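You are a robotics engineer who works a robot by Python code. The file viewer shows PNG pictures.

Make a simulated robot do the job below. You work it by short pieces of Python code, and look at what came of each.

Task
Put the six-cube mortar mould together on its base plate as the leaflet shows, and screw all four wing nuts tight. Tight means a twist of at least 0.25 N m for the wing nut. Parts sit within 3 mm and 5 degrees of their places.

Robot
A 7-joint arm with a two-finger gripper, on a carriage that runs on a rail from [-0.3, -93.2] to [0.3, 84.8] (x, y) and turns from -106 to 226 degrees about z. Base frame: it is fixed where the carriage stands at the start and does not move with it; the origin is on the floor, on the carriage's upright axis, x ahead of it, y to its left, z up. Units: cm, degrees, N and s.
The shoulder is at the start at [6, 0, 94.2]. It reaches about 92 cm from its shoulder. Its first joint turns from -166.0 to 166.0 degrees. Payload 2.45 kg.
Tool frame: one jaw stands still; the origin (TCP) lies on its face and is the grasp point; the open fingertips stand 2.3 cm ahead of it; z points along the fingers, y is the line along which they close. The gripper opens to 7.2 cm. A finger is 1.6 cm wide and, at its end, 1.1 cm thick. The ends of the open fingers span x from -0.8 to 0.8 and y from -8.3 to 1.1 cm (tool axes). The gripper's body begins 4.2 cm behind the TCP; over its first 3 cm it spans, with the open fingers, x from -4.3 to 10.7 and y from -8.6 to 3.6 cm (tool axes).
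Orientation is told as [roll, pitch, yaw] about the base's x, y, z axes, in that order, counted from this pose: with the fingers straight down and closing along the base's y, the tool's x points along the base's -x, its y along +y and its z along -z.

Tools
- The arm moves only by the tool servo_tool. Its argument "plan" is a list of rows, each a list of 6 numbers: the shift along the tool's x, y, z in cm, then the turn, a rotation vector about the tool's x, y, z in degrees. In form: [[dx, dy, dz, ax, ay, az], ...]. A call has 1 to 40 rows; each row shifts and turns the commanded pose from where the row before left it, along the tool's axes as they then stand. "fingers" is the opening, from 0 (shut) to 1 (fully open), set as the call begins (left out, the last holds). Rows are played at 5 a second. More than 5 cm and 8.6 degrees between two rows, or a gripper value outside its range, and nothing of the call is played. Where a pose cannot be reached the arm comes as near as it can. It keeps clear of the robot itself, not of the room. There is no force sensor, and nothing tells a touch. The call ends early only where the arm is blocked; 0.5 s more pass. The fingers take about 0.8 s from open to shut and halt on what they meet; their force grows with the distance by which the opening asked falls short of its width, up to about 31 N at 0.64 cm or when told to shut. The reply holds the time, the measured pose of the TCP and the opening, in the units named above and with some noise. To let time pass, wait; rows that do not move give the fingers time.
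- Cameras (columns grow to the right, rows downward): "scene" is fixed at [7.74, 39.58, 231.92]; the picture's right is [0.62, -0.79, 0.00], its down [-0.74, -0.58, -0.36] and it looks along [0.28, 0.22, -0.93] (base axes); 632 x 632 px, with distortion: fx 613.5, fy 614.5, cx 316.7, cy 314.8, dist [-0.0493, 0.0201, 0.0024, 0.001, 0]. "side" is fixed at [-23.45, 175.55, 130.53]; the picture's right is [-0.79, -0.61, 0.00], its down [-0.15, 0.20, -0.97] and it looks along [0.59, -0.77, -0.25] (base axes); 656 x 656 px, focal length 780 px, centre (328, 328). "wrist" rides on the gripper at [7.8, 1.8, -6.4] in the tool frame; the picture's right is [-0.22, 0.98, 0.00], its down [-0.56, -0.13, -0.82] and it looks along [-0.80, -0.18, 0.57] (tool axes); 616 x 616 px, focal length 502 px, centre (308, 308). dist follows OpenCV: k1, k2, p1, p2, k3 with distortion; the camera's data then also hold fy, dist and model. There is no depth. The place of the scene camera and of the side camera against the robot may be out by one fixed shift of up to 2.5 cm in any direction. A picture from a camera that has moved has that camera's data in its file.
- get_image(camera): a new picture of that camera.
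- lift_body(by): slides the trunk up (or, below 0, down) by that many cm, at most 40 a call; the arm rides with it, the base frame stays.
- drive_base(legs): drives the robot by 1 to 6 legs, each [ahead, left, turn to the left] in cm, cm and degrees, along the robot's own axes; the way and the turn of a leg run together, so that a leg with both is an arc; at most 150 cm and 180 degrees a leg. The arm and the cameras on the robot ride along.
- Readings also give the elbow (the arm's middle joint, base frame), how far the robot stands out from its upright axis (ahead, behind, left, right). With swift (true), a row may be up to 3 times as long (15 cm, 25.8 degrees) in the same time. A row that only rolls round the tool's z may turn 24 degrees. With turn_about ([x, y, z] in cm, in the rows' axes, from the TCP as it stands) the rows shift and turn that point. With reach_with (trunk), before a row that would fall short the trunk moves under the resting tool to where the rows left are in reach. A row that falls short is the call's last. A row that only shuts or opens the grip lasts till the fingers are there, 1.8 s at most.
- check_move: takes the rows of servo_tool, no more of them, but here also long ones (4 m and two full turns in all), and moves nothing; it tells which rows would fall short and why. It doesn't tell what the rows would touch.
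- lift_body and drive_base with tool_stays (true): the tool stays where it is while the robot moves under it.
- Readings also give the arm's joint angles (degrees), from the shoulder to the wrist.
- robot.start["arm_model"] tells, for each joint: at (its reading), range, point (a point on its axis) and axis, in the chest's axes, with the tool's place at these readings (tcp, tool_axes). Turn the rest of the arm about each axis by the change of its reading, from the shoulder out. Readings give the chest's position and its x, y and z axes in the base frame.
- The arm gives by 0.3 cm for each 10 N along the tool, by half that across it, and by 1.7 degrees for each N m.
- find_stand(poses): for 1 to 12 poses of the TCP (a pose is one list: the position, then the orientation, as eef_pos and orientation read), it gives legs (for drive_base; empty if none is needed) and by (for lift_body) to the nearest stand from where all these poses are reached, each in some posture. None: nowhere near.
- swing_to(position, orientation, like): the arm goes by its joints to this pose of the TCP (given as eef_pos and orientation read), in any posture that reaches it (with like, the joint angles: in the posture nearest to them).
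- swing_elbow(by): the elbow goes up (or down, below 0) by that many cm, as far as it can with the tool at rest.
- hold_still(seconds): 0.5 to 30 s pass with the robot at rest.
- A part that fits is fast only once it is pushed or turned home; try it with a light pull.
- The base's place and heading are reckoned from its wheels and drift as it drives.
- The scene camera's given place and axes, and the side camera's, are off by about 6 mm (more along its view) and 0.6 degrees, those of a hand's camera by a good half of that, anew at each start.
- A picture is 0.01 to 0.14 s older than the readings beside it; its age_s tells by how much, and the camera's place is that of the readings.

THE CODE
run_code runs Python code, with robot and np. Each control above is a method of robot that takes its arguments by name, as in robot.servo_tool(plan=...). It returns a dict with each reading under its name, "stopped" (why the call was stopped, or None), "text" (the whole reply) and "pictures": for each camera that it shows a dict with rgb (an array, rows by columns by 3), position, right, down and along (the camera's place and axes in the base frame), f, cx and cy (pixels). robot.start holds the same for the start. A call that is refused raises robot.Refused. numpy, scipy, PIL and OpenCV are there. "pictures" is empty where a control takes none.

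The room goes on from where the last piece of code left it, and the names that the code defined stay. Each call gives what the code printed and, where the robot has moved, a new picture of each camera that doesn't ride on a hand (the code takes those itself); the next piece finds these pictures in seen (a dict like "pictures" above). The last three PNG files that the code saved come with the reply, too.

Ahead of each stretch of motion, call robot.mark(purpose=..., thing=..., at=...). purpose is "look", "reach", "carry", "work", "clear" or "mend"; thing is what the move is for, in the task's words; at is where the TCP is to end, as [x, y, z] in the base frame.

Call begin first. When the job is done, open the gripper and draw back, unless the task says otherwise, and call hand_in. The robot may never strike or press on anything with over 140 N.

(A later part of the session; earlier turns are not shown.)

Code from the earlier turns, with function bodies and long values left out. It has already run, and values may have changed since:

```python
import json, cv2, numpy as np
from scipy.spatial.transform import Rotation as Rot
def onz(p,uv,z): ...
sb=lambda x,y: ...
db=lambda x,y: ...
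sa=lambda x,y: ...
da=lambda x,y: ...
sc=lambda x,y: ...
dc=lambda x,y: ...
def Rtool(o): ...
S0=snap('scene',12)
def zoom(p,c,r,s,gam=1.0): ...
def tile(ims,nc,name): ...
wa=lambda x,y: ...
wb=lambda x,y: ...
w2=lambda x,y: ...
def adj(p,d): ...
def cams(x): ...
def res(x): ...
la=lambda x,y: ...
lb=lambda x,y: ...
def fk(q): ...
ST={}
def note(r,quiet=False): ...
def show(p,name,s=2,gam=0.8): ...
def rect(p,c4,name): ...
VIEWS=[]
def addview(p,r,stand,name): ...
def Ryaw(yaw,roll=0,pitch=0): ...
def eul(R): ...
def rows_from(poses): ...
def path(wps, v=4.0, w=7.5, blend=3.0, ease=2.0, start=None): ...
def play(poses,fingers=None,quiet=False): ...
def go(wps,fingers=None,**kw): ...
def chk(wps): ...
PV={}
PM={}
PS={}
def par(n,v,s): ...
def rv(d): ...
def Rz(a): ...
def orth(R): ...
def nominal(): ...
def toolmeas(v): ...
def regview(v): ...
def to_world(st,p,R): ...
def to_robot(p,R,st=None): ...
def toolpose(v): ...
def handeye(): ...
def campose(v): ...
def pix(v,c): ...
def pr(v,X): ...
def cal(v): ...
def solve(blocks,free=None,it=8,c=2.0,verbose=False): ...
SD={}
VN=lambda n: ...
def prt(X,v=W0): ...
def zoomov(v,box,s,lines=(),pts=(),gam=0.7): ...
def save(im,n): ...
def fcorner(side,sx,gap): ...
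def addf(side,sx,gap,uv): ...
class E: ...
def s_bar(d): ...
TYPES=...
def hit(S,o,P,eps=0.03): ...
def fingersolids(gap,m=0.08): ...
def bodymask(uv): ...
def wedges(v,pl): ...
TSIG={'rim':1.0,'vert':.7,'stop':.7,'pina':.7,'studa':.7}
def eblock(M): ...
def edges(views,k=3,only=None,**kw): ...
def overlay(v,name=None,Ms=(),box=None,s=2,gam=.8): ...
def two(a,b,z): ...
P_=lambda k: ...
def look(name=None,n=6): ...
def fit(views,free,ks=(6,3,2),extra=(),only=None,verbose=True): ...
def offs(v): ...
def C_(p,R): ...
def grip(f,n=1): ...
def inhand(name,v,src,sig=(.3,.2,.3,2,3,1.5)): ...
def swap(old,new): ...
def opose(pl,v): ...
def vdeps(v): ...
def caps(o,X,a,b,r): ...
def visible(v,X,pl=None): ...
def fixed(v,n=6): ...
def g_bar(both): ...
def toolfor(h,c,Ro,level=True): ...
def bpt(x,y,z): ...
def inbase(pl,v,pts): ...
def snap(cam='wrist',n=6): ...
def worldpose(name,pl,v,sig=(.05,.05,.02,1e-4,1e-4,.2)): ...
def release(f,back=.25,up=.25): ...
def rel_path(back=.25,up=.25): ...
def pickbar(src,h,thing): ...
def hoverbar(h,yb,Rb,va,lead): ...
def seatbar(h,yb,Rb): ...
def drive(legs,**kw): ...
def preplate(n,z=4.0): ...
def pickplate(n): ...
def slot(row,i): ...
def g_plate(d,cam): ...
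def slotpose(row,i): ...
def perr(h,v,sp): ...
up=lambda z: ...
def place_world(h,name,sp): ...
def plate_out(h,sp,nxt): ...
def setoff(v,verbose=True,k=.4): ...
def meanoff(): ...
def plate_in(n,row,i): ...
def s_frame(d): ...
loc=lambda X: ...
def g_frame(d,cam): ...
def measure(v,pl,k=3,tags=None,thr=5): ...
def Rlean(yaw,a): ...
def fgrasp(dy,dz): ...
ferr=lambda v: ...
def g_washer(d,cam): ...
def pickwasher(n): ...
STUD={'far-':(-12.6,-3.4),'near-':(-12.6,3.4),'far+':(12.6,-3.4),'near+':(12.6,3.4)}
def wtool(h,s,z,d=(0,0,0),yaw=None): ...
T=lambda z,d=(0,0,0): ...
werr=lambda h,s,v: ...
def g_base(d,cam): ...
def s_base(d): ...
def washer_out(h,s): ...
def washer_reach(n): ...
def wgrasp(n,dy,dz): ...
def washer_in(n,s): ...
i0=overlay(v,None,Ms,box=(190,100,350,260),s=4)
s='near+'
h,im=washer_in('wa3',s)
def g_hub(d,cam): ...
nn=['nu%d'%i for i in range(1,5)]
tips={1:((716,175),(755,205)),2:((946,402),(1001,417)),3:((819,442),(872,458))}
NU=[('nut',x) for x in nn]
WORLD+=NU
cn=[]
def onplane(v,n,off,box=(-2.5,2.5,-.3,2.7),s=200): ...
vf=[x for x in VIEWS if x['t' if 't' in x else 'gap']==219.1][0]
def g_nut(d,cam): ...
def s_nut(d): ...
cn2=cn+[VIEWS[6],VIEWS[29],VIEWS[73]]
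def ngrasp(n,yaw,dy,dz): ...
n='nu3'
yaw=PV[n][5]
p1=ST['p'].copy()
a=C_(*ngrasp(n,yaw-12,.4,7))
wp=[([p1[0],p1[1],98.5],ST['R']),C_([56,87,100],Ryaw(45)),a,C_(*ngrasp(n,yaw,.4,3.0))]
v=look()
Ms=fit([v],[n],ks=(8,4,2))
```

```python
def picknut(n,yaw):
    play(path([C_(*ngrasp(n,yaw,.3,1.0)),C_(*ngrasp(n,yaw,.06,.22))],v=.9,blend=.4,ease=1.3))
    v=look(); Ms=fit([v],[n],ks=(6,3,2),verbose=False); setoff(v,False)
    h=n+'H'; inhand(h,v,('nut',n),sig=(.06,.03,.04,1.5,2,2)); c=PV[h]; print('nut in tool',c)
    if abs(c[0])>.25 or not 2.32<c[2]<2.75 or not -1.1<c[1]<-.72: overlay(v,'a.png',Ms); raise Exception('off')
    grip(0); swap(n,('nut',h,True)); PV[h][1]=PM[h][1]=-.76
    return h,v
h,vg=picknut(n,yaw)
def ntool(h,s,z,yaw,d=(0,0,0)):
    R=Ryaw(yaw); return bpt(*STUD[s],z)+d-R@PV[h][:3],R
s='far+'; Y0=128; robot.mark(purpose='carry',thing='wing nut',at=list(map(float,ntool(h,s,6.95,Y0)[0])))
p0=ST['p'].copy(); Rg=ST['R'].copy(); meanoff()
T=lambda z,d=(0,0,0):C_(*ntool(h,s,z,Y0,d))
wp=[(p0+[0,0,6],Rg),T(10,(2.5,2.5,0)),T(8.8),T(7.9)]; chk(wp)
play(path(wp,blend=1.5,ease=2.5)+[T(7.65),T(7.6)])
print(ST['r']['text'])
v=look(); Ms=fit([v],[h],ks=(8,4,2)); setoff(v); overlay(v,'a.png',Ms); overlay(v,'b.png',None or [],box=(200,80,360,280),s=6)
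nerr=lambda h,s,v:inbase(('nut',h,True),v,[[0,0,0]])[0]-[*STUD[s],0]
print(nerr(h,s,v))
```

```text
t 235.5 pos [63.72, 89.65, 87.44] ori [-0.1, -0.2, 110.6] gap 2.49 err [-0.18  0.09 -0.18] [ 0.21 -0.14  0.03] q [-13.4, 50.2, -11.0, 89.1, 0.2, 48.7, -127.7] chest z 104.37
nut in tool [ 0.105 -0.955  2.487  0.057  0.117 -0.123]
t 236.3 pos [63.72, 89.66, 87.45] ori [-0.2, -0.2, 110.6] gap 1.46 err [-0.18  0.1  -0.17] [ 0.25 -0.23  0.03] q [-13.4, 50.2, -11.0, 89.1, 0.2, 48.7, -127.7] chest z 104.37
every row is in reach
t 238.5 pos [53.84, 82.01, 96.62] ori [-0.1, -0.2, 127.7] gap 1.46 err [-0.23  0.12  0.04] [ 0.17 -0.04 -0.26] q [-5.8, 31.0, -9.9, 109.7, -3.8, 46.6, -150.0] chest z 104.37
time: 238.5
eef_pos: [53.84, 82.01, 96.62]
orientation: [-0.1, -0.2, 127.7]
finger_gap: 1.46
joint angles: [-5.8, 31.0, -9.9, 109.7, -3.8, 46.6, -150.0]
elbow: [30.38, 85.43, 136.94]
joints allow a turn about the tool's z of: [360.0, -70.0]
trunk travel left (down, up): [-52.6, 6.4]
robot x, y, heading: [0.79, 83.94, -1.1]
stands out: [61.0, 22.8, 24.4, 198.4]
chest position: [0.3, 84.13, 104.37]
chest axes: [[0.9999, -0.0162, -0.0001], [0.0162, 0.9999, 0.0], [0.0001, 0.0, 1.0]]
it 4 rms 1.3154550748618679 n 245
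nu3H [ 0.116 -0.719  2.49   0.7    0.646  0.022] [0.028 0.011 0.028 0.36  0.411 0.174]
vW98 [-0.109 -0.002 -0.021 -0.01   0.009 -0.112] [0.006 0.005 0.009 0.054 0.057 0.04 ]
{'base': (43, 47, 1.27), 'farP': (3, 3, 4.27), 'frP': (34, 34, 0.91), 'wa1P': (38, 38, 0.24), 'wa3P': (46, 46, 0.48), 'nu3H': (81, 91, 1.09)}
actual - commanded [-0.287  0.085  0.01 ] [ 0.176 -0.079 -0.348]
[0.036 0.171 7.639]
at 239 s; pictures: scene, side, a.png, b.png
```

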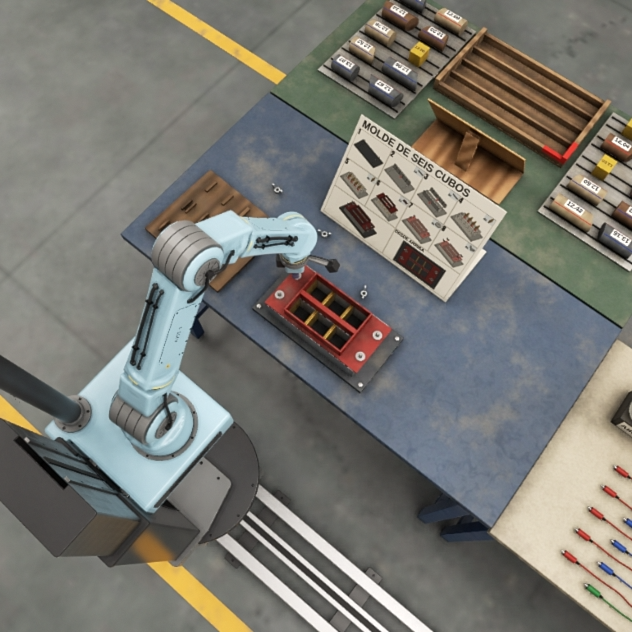

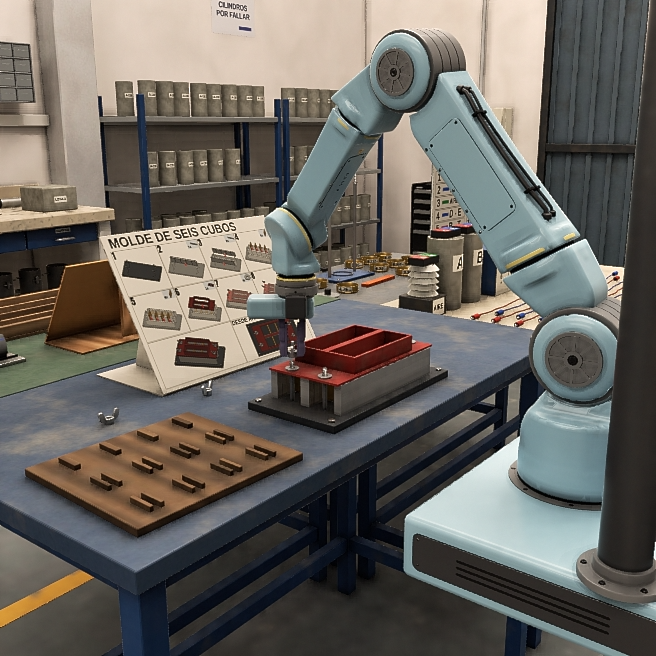

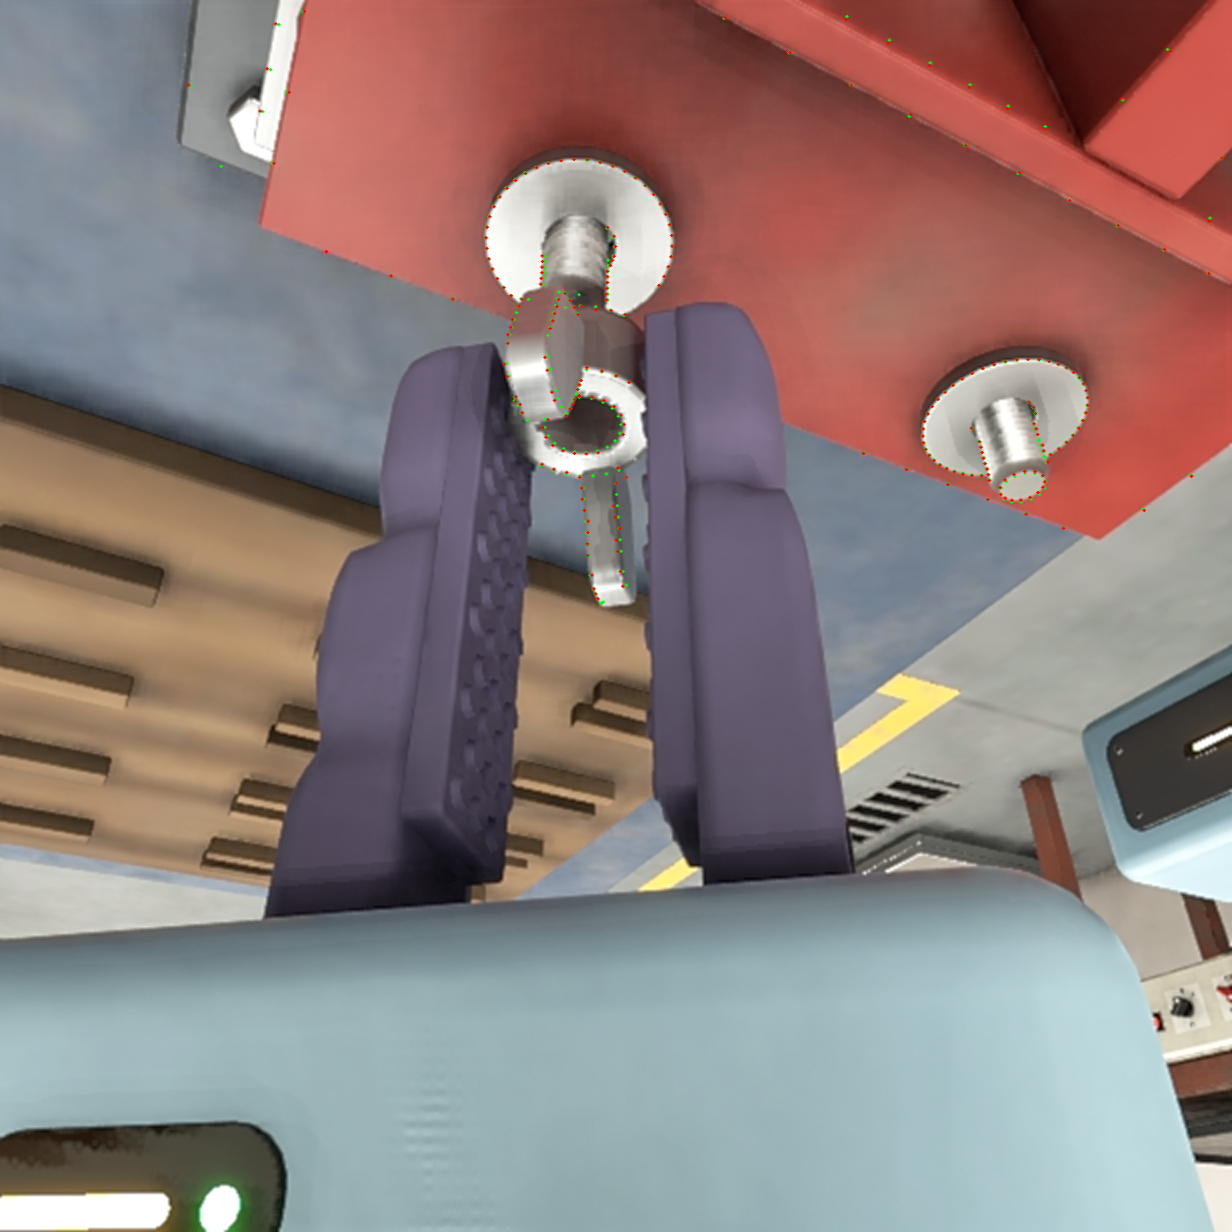

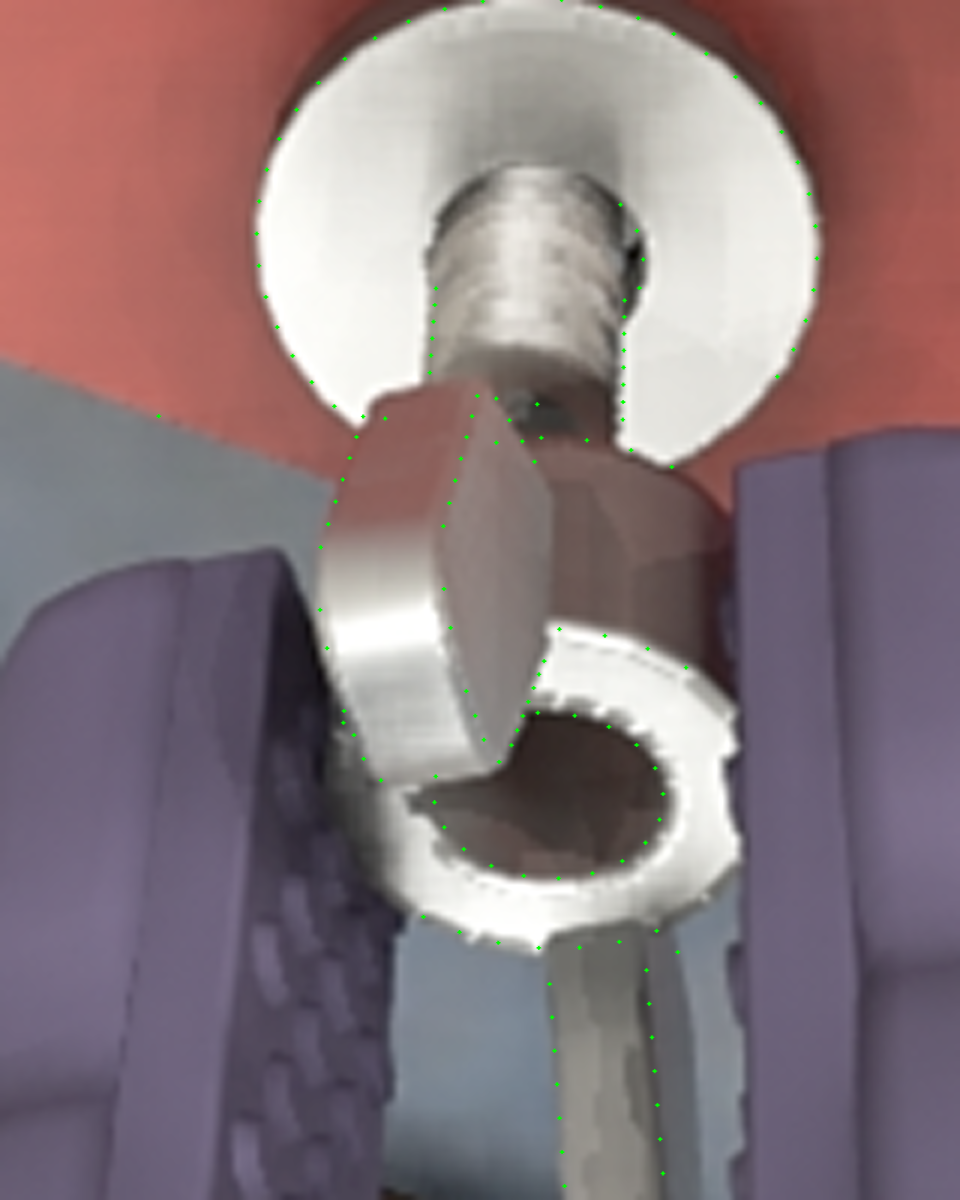

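```python
ST['mp']=np.array([-.18,.04,-.02]); setoff(v,k=.5)
go([T(7.12)],v=.4,ease=1)
v=look(); Ms=fit([v],[],ks=(4,3,2),verbose=False); setoff(v,k=.85); e=nerr(h,s,v); print(e)
if np.abs(e[:2]).max()<.08:
    go([T(6.85),T(6.55)],v=.2,ease=1,blend=0)
    v=look(); Ms=fit([v],[h],ks=(5,3,2),verbose=False); print(PV[h],offs(v)[0],nerr(h,s,v))
overlay(v,'b.png',Ms,box=(200,80,360,280),s=6)
```

```text
actual - commanded [-0.287  0.085  0.01 ] [ 0.176 -0.079 -0.348]
t 239.4 pos [54.0, 82.07, 95.94] ori [-0.1, -0.3, 128.3] gap 1.46 err [-0.19  0.19 -0.14] [0.36 0.03 0.18] q [-5.6, 31.6, -9.6, 109.8, -3.6, 45.8, -150.1] chest z 104.37
actual - commanded [-0.295  0.179 -0.075] [0.39  0.055 0.056]
[0.133 0.069 7.05 ]
at 239 s; pictures: scene, side, b.png
```

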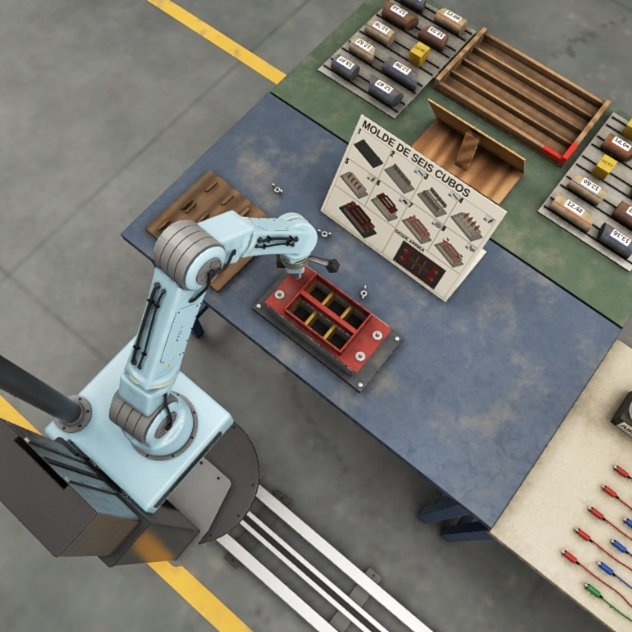

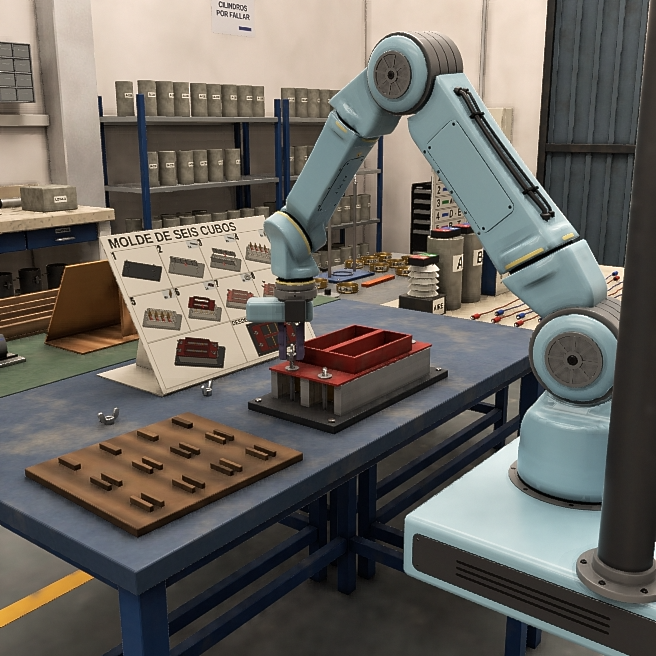

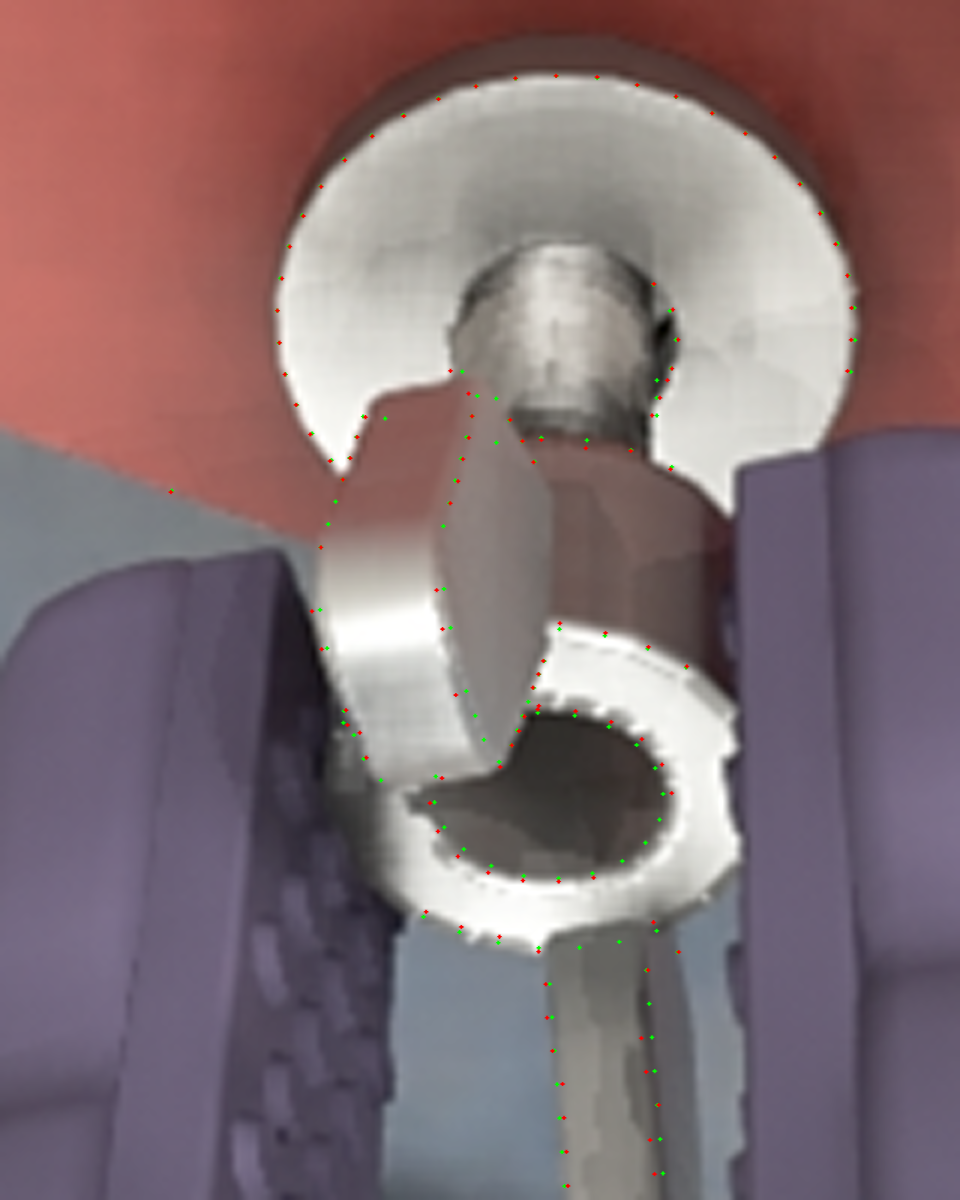

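```python
go([T(7.03)],v=.2,ease=1)
v=look(); Ms=fit([v],[],ks=(4,3,2),verbose=False); setoff(v,k=.85); e=nerr(h,s,v); print(e)
if np.abs(e[:2]).max()<.09:
    go([T(6.85),T(6.55)],v=.2,ease=1,blend=0)
    v=look(); Ms=fit([v],[h],ks=(5,3,2),verbose=False); print(PV[h],offs(v)[0],nerr(h,s,v))
overlay(v,'b.png',Ms,box=(200,80,360,280),s=6)
```

```text
t 240.3 pos [54.12, 81.93, 95.93] ori [0.5, 0.2, 127.7] gap 1.46 err [-0.12  0.15 -0.12] [-0.14  0.31 -0.19] q [-6.2, 31.9, -10.2, 109.5, -4.1, 45.9, -149.1] chest z 104.37
actual - commanded [-0.192  0.155 -0.092] [-0.075  0.272 -0.272]
[-0.024 -0.078  7.   ]
t 241.6 pos [53.94, 81.84, 95.65] ori [-0.3, 0.2, 127.8] gap 1.46 err [-0.21  0.04  0.07] [-0.04 -0.14 -0.37] q [-5.6, 31.9, -9.6, 110.2, -3.2, 44.2, -149.3] chest z 104.37
[ 0.115 -0.715  2.48   0.59   0.319  0.216] [-0.239  0.1   -0.033] [-0.039  0.035  6.614]
at 242 s; pictures: scene, side, b.png
```

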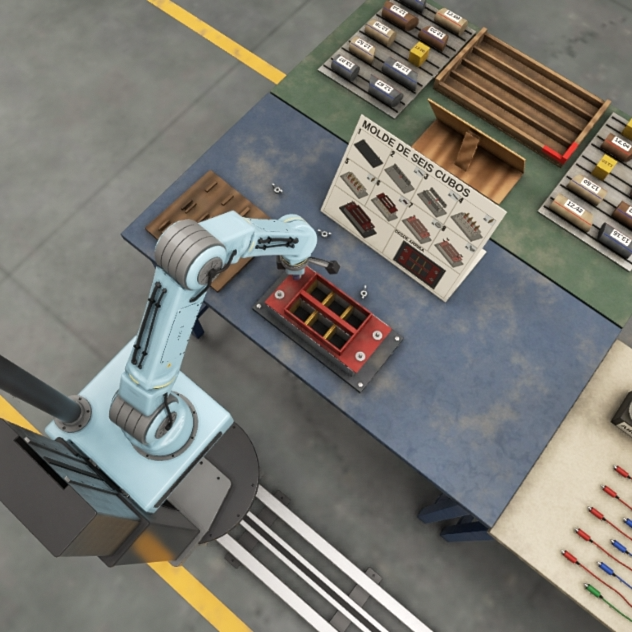

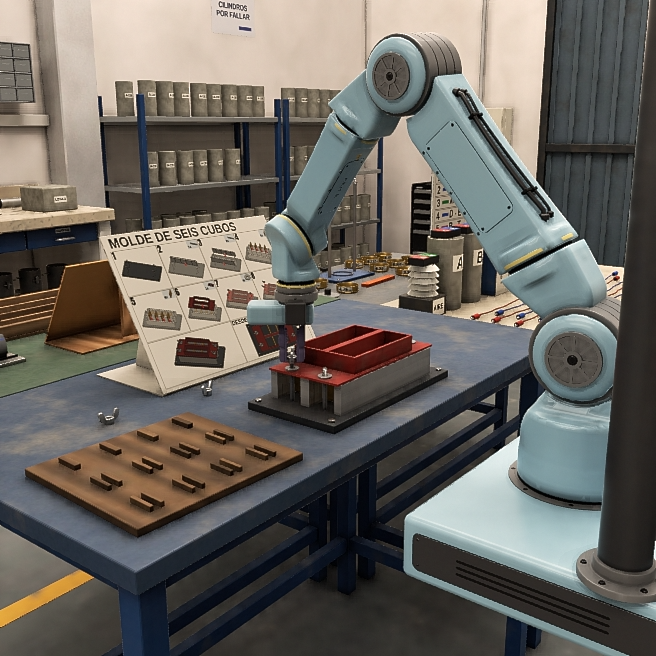

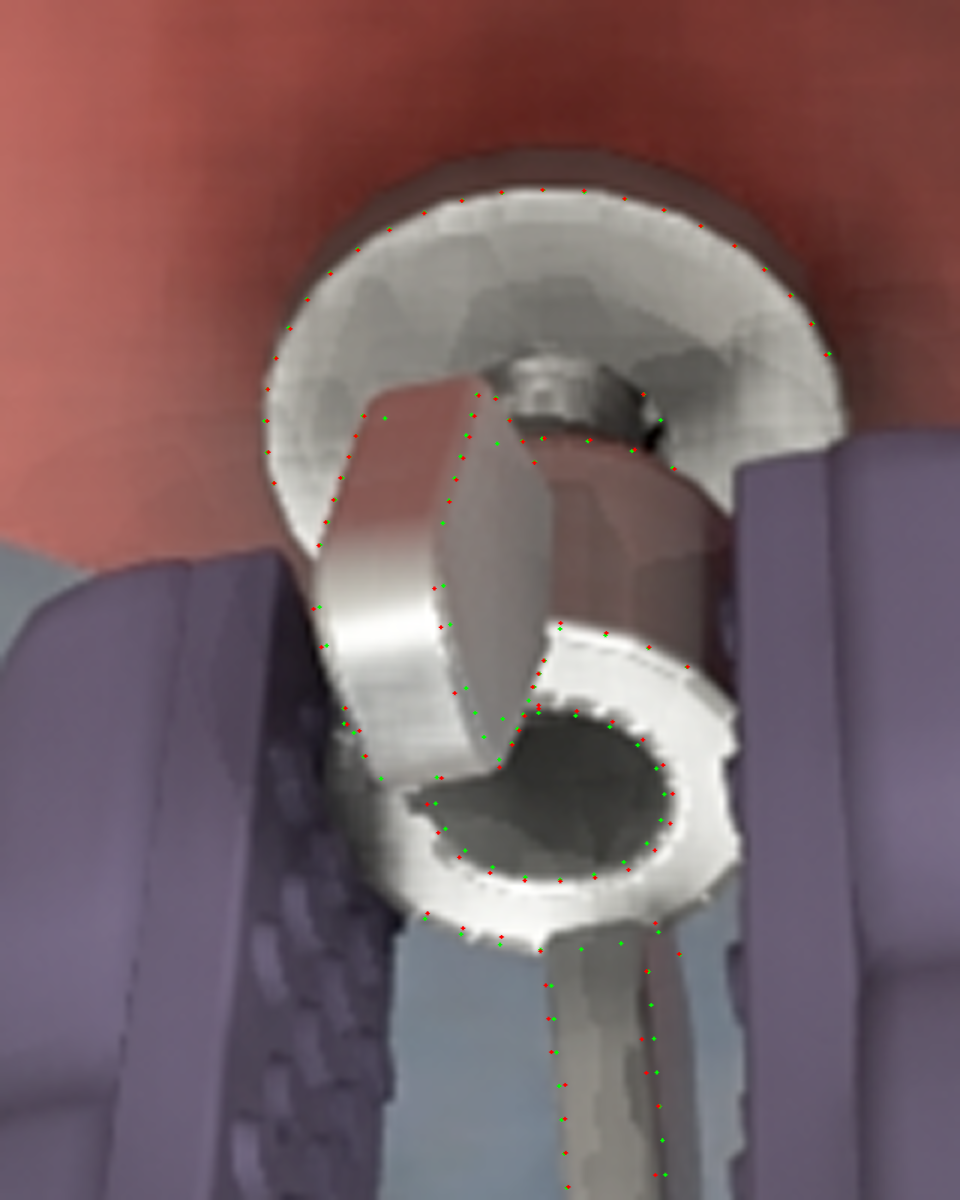

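```python
robot.mark(purpose='work',thing='wing nut',at=list(map(float,ntool(h,s,5.65,Y0)[0])))
play([(ST['p']+[0,0,-.11],ST['R']),(ST['p']+[0,0,-.22],ST['R'])])
v=look(); Ms=fit([v],[h],ks=(5,3,2),verbose=False); print(PV[h],offs(v)[0],nerr(h,s,v))
```

```text
t 242.3 pos [53.99, 81.89, 95.25] ori [-0.2, 0.3, 128.3] gap 1.46 err [-0.16  0.09 -0.11] [-0.18 -0.12  0.13] q [-5.4, 32.2, -9.4, 110.2, -3.2, 44.0, -149.7] chest z 104.37
[ 0.117 -0.715  2.479  0.563  0.268  1.009] [-0.209  0.1   -0.054] [-0.036  0.01   6.372]
at 242 s; pictures: scene, side
```

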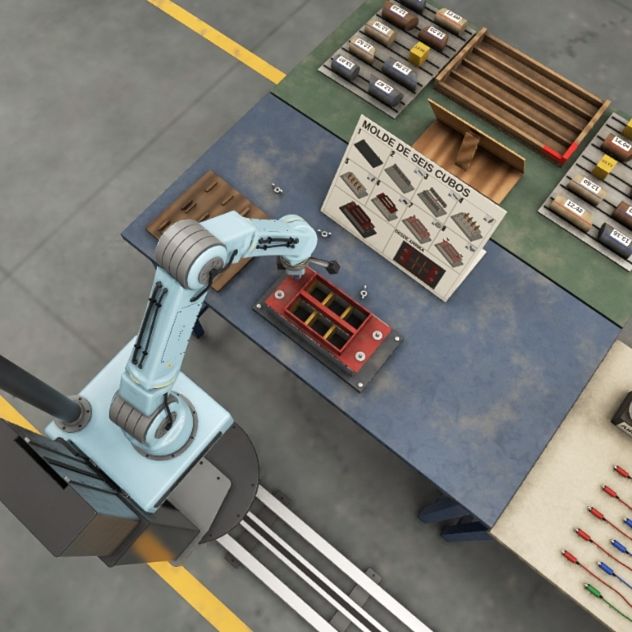

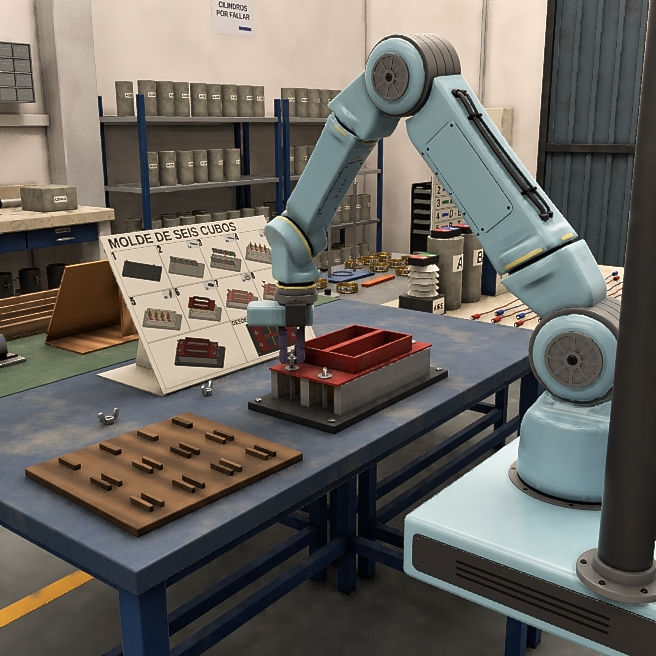

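```python
play([(ST['p']+[0,0,-.15],ST['R']),(ST['p']+[0,0,-.3],ST['R'])])
v=look(); Ms=fit([v],[h],ks=(5,3,2),verbose=False); print(PV[h],offs(v)[0],nerr(h,s,v)); overlay(v,'b.png',Ms,box=(200,80,360,280),s=6)
```

```text
t 242.8 pos [53.99, 81.79, 95.12] ori [-0.5, 0.2, 128.2] gap 1.46 err [-0.16 -0.01  0.06] [ 0.08 -0.3   0.03] q [-5.3, 32.4, -9.3, 110.3, -3.0, 43.6, -149.6] chest z 104.37
[ 0.13  -0.711  2.491  0.562 -0.237  1.045] [-0.176  0.093  0.114] [-0.053 -0.036  6.23 ]
at 243 s; pictures: scene, side, b.png
```

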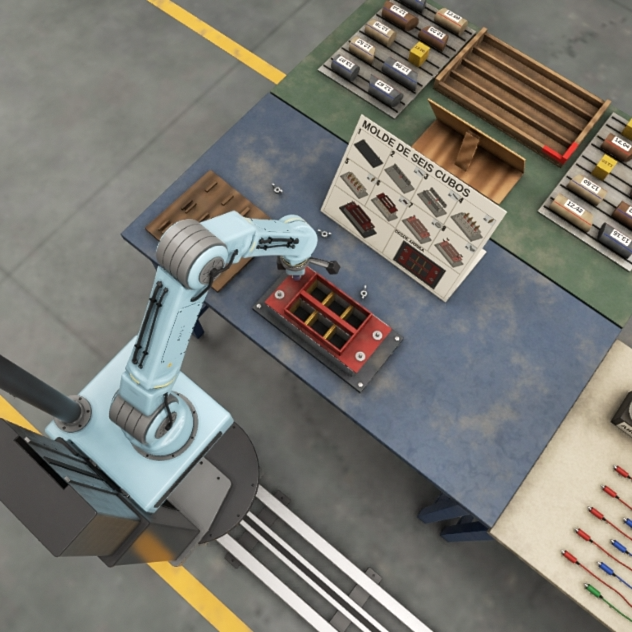

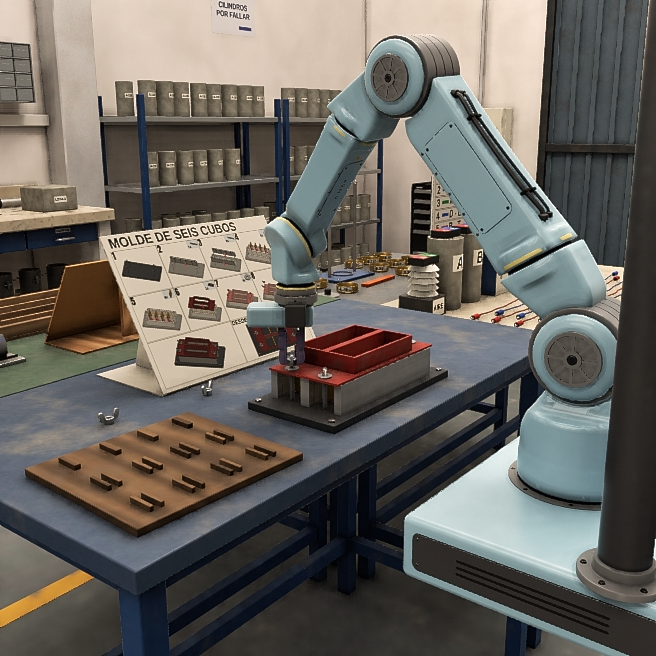

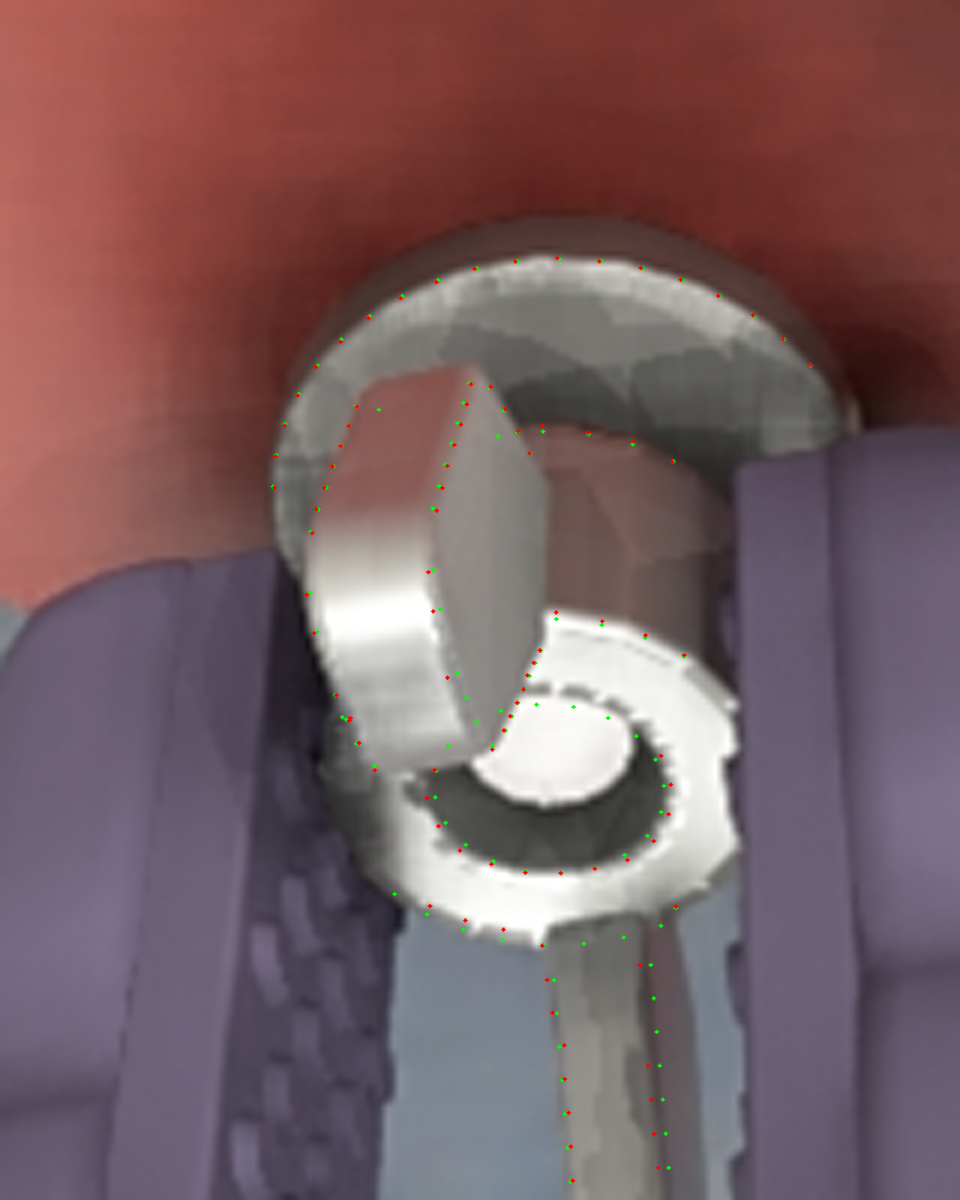

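```python
def roll(angles,ctr,feed=0.0,fingers=None,dz=None,quiet=False):
    dz=[feed*a/360 for a in angles] if dz is None else dz
    rows=[[0,0,float(z),0,0,float(a)] for a,z in zip(angles,dz)]; kw={} if fingers is None else {'fingers':float(fingers)}
    r=note(robot.servo_tool(plan=rows,turn_about=[float(ctr[0]),float(ctr[1]),0.],**kw),True)
    c=np.array([ctr[0],ctr[1],0.]); P=ST['p']+ST['R']@c; R=ST['R']
    for row in rows: P=P+R@row[:3]; R=R@rv(row[3:])
    ST['p']=P-R@c; ST['R']=R
    if r['stopped']: print('STOPPED',r['text'])
    dp=np.array(r['eef_pos'])-ST['p']; dr=np.degrees(Rot.from_matrix(Rtool(r['orientation'])@ST['R'].T).as_rotvec())
    if not quiet: print('t',r['time'],'pos',r['eef_pos'],'ori',r['orientation'],'gap',r['finger_gap'],'err',np.round(dp,2),np.round(dr,2),'q',r['joint angles'],'elbow',r['elbow'],r.get("joints allow a turn about the tool's z of"))
    return r
ctr=PV[h][:2].copy()
A=[6,12,18]+[20]*14+[18,14,8,4]; print(sum(A))
try: r=roll(A,ctr,feed=.12)
except robot.Refused as ex: print('refused',ex)
else:
    print(r['text'])
    v=look(); Ms=fit([v],[h],ks=(8,5,3,2),verbose=False); print(PV[h],offs(v)[0],nerr(h,s,v)); overlay(v,'b.png',Ms,box=(200,80,360,280),s=6)
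```

```text
360
refused row 3 steps farther than a row can; nothing moved
at 243 s; pictures: scene, side
```

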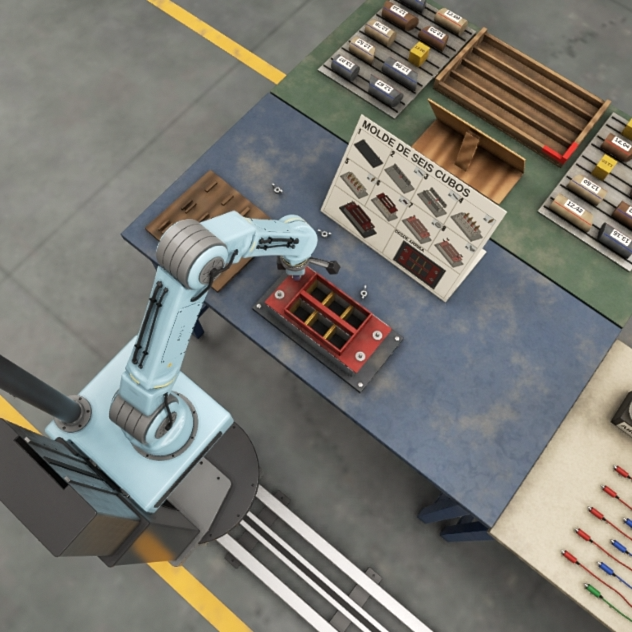

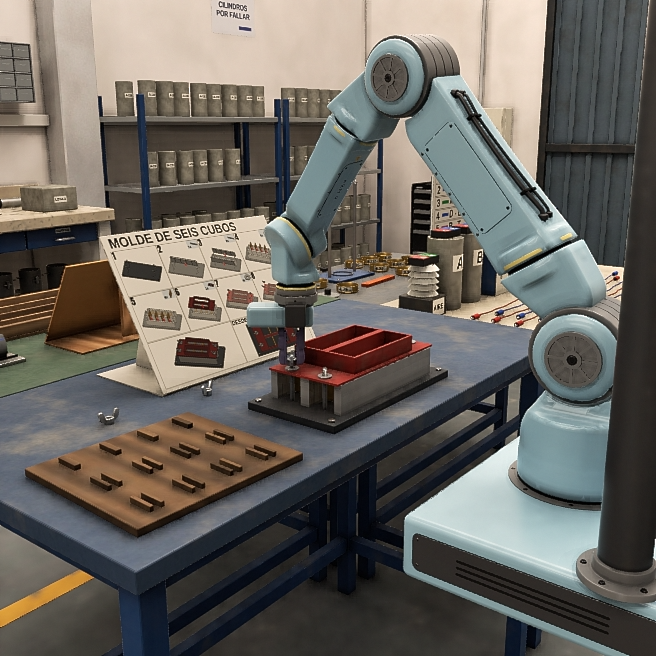

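```python
def prof(total,m,ease=(.35,.7)):
    e=list(ease); n=int(np.ceil((abs(total)-2*m*sum(e))/m)); w_=np.array(e+[1.]*max(n,0)+e[::-1]); return list(w_/w_.sum()*total)
for m in (15,12):
    A=prof(360,m)
    try: r=roll(A,ctr,feed=.12); ST['m']=m; break
    except robot.Refused as ex: print('refused',m,max(A),ex)
print(r['text'])
v=look(); Ms=fit([v],[h],ks=(8,5,3,2),verbose=False); print(PV[h],offs(v)[0],nerr(h,s,v)); overlay(v,'b.png',Ms,box=(200,80,360,280),s=6)
```

```text
t 248.4 pos [53.96, 81.88, 95.03] ori [-0.5, 0.3, 128.0] gap 1.46 err [-0.19  0.08  0.09] [ 0.   -0.36 -0.17] q [-46.3, 81.7, -97.0, 110.3, 42.3, 114.4, 128.3] elbow [37.07, 109.57, 110.74] [80.0, -360.0]
time: 248.4
eef_pos: [53.96, 81.88, 95.03]
orientation: [-0.5, 0.3, 128.0]
finger_gap: 1.46
joint angles: [-46.3, 81.7, -97.0, 110.3, 42.3, 114.4, 128.3]
elbow: [37.07, 109.57, 110.74]
joints allow a turn about the tool's z of: [80.0, -360.0]
trunk travel left (down, up): [-52.6, 6.4]
robot x, y, heading: [0.79, 83.94, -1.1]
stands out: [61.2, 22.8, 33.2, 198.4]
chest position: [0.32, 84.09, 104.18]
chest axes: [[0.9999, -0.0163, -0.0002], [0.0163, 0.9999, 0.0001], [0.0002, -0.0001, 1.0]]
[ 0.148 -0.725  2.508  0.301  0.425  2.182] [-0.185  0.103  0.106] [-0.055 -0.052  6.085]
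at 248 s; pictures: scene, side, b.png
```

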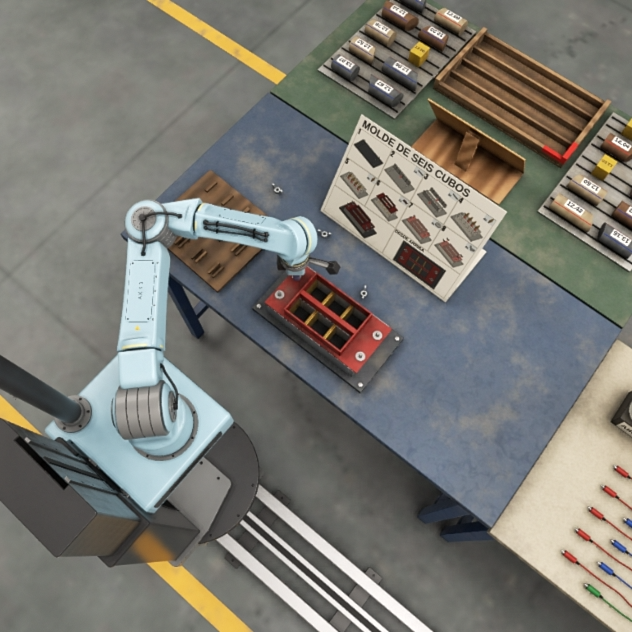

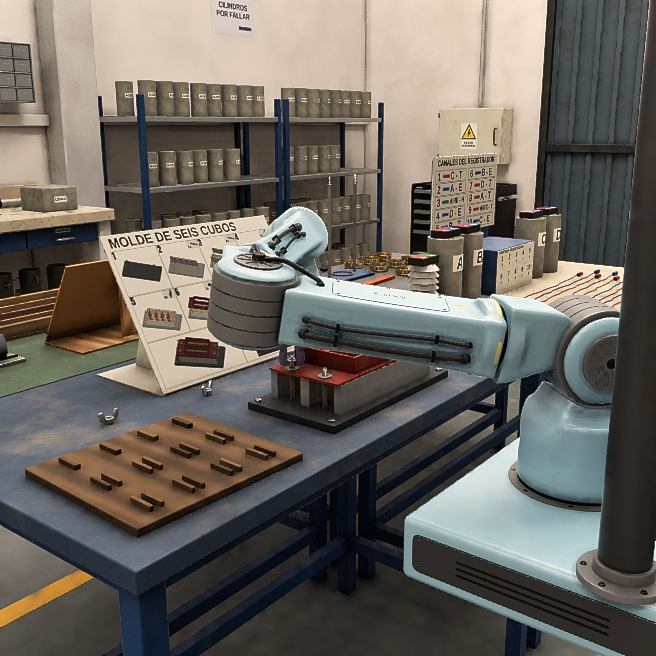

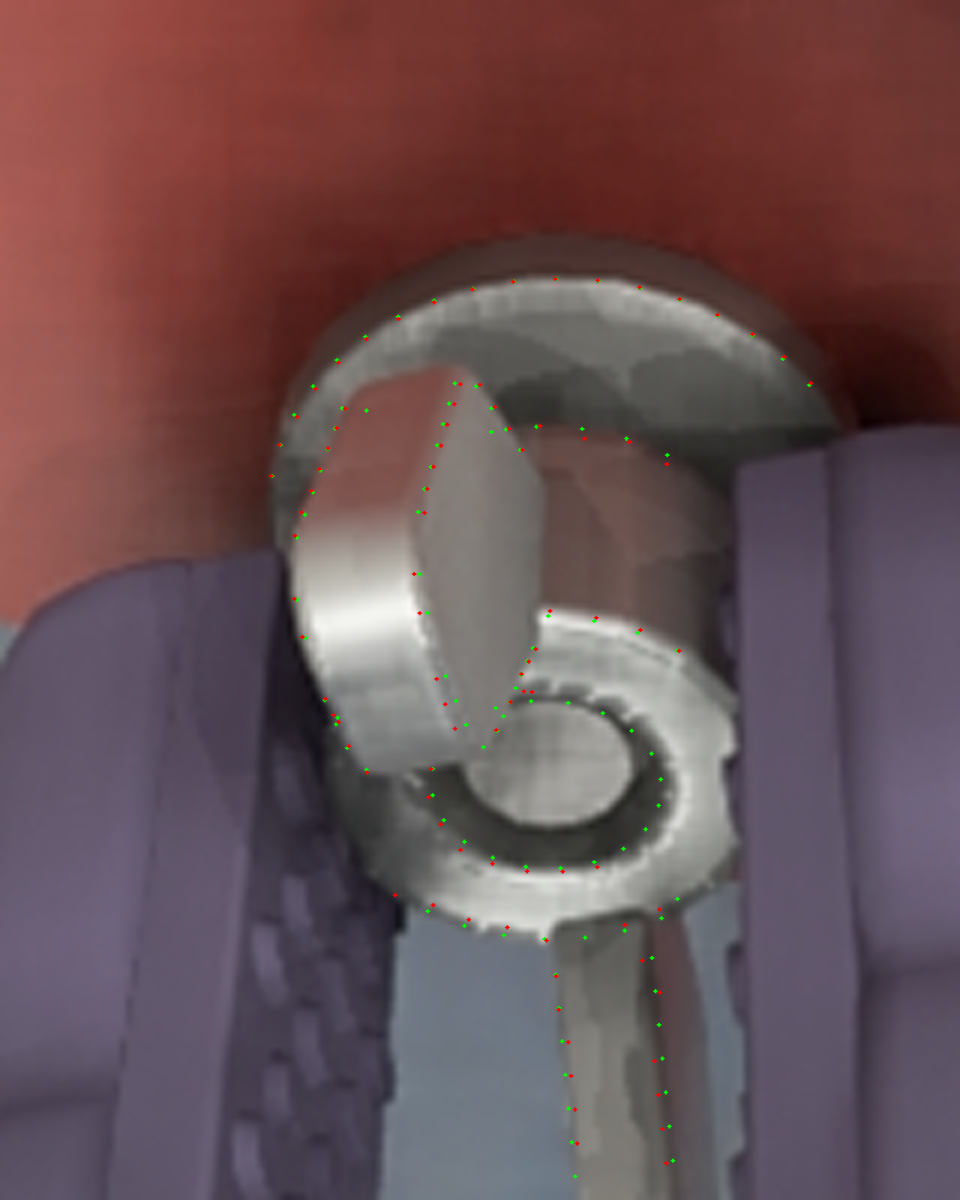

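```python
def nut_to_world(h,s,v):
    c,R=opose(('nut',h,True),v); n=h[:-1]+'P'
    par(n,[*bpt(*STUD[s],0)[:2],c[2],0,0,np.degrees(np.arctan2(R[1,0],R[0,0]))],[.03,.03,.1,1e-4,1e-4,5]); swap(h,('nut',n)); return n
def ngr(n,yaw,dy,dz):
    R=Ryaw(yaw); return PV[n][:3]+(.72+dy)*R[:,1]+[0,0,2.3+dz],R
def nz(n): return PV[n][2]-PV['base'][2]
def regrip(n,yaw,back=-360):
    # let go, rise over the wings, roll back, come down beside the hub
    meanoff(); R=ST['R']; p=ST['p']; zt=PV['base'][2]+8.85+2.3-ST['op'][2]; y=R[:,1]
    ps=[(p,R),(p+.3*y+[0,0,.3],R),(np.r_[(p+.4*y)[:2],zt-.7],R),(np.r_[(p+.4*y)[:2],zt],R)]
    for a in np.cumsum(prof(back,23.5,(.5,))): ps.append((ps[3][0],R@rv([0,0,a])))
    ps+=path([C_(*ngr(n,yaw,.38,1.9)),C_(*ngr(n,yaw,.3,.9)),C_(*ngr(n,yaw,.06,.24))],v=.9,blend=.3,ease=1,start=ps[-1])
    r=play(ps,fingers=.35); print('elbow',r['elbow'],r.get("joints allow a turn about the tool's z of"))
    v=look(); Ms=fit([v],[n],ks=(8,5,3,2),verbose=False); p,Rt=toolpose(v); c=Rt.T@(PV[n][:3]-p)
    print('nut z %.3f yaw %.1f'%(nz(n),PV[n][5]),'in tool',c,'offs',offs(v)[0]); return v,Ms,c
n=nut_to_world(h,s,v); print(nz(n),PV[n][5])
v,Ms,c=regrip(n,128); overlay(v,'b.png',Ms,box=(180,60,380,280),s=5)
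```

```text
6.085323577258663 130.23917984789878
t 254.0 pos [53.95, 81.8, 95.22] ori [0.1, -0.4, 128.0] gap 2.47 err [-0.21  0.03  0.11] [0.2  0.24 0.04] q [-3.9, 32.4, -7.6, 109.9, -4.8, 44.7, -148.5] chest z 104.29
elbow [31.16, 84.85, 136.58] [360.0, -70.0]
nut z 6.042 yaw 130.2 in tool [ 0.107 -0.859  2.71 ] offs [-0.263  0.052  0.108]
at 254 s; pictures: scene, side, b.png
```

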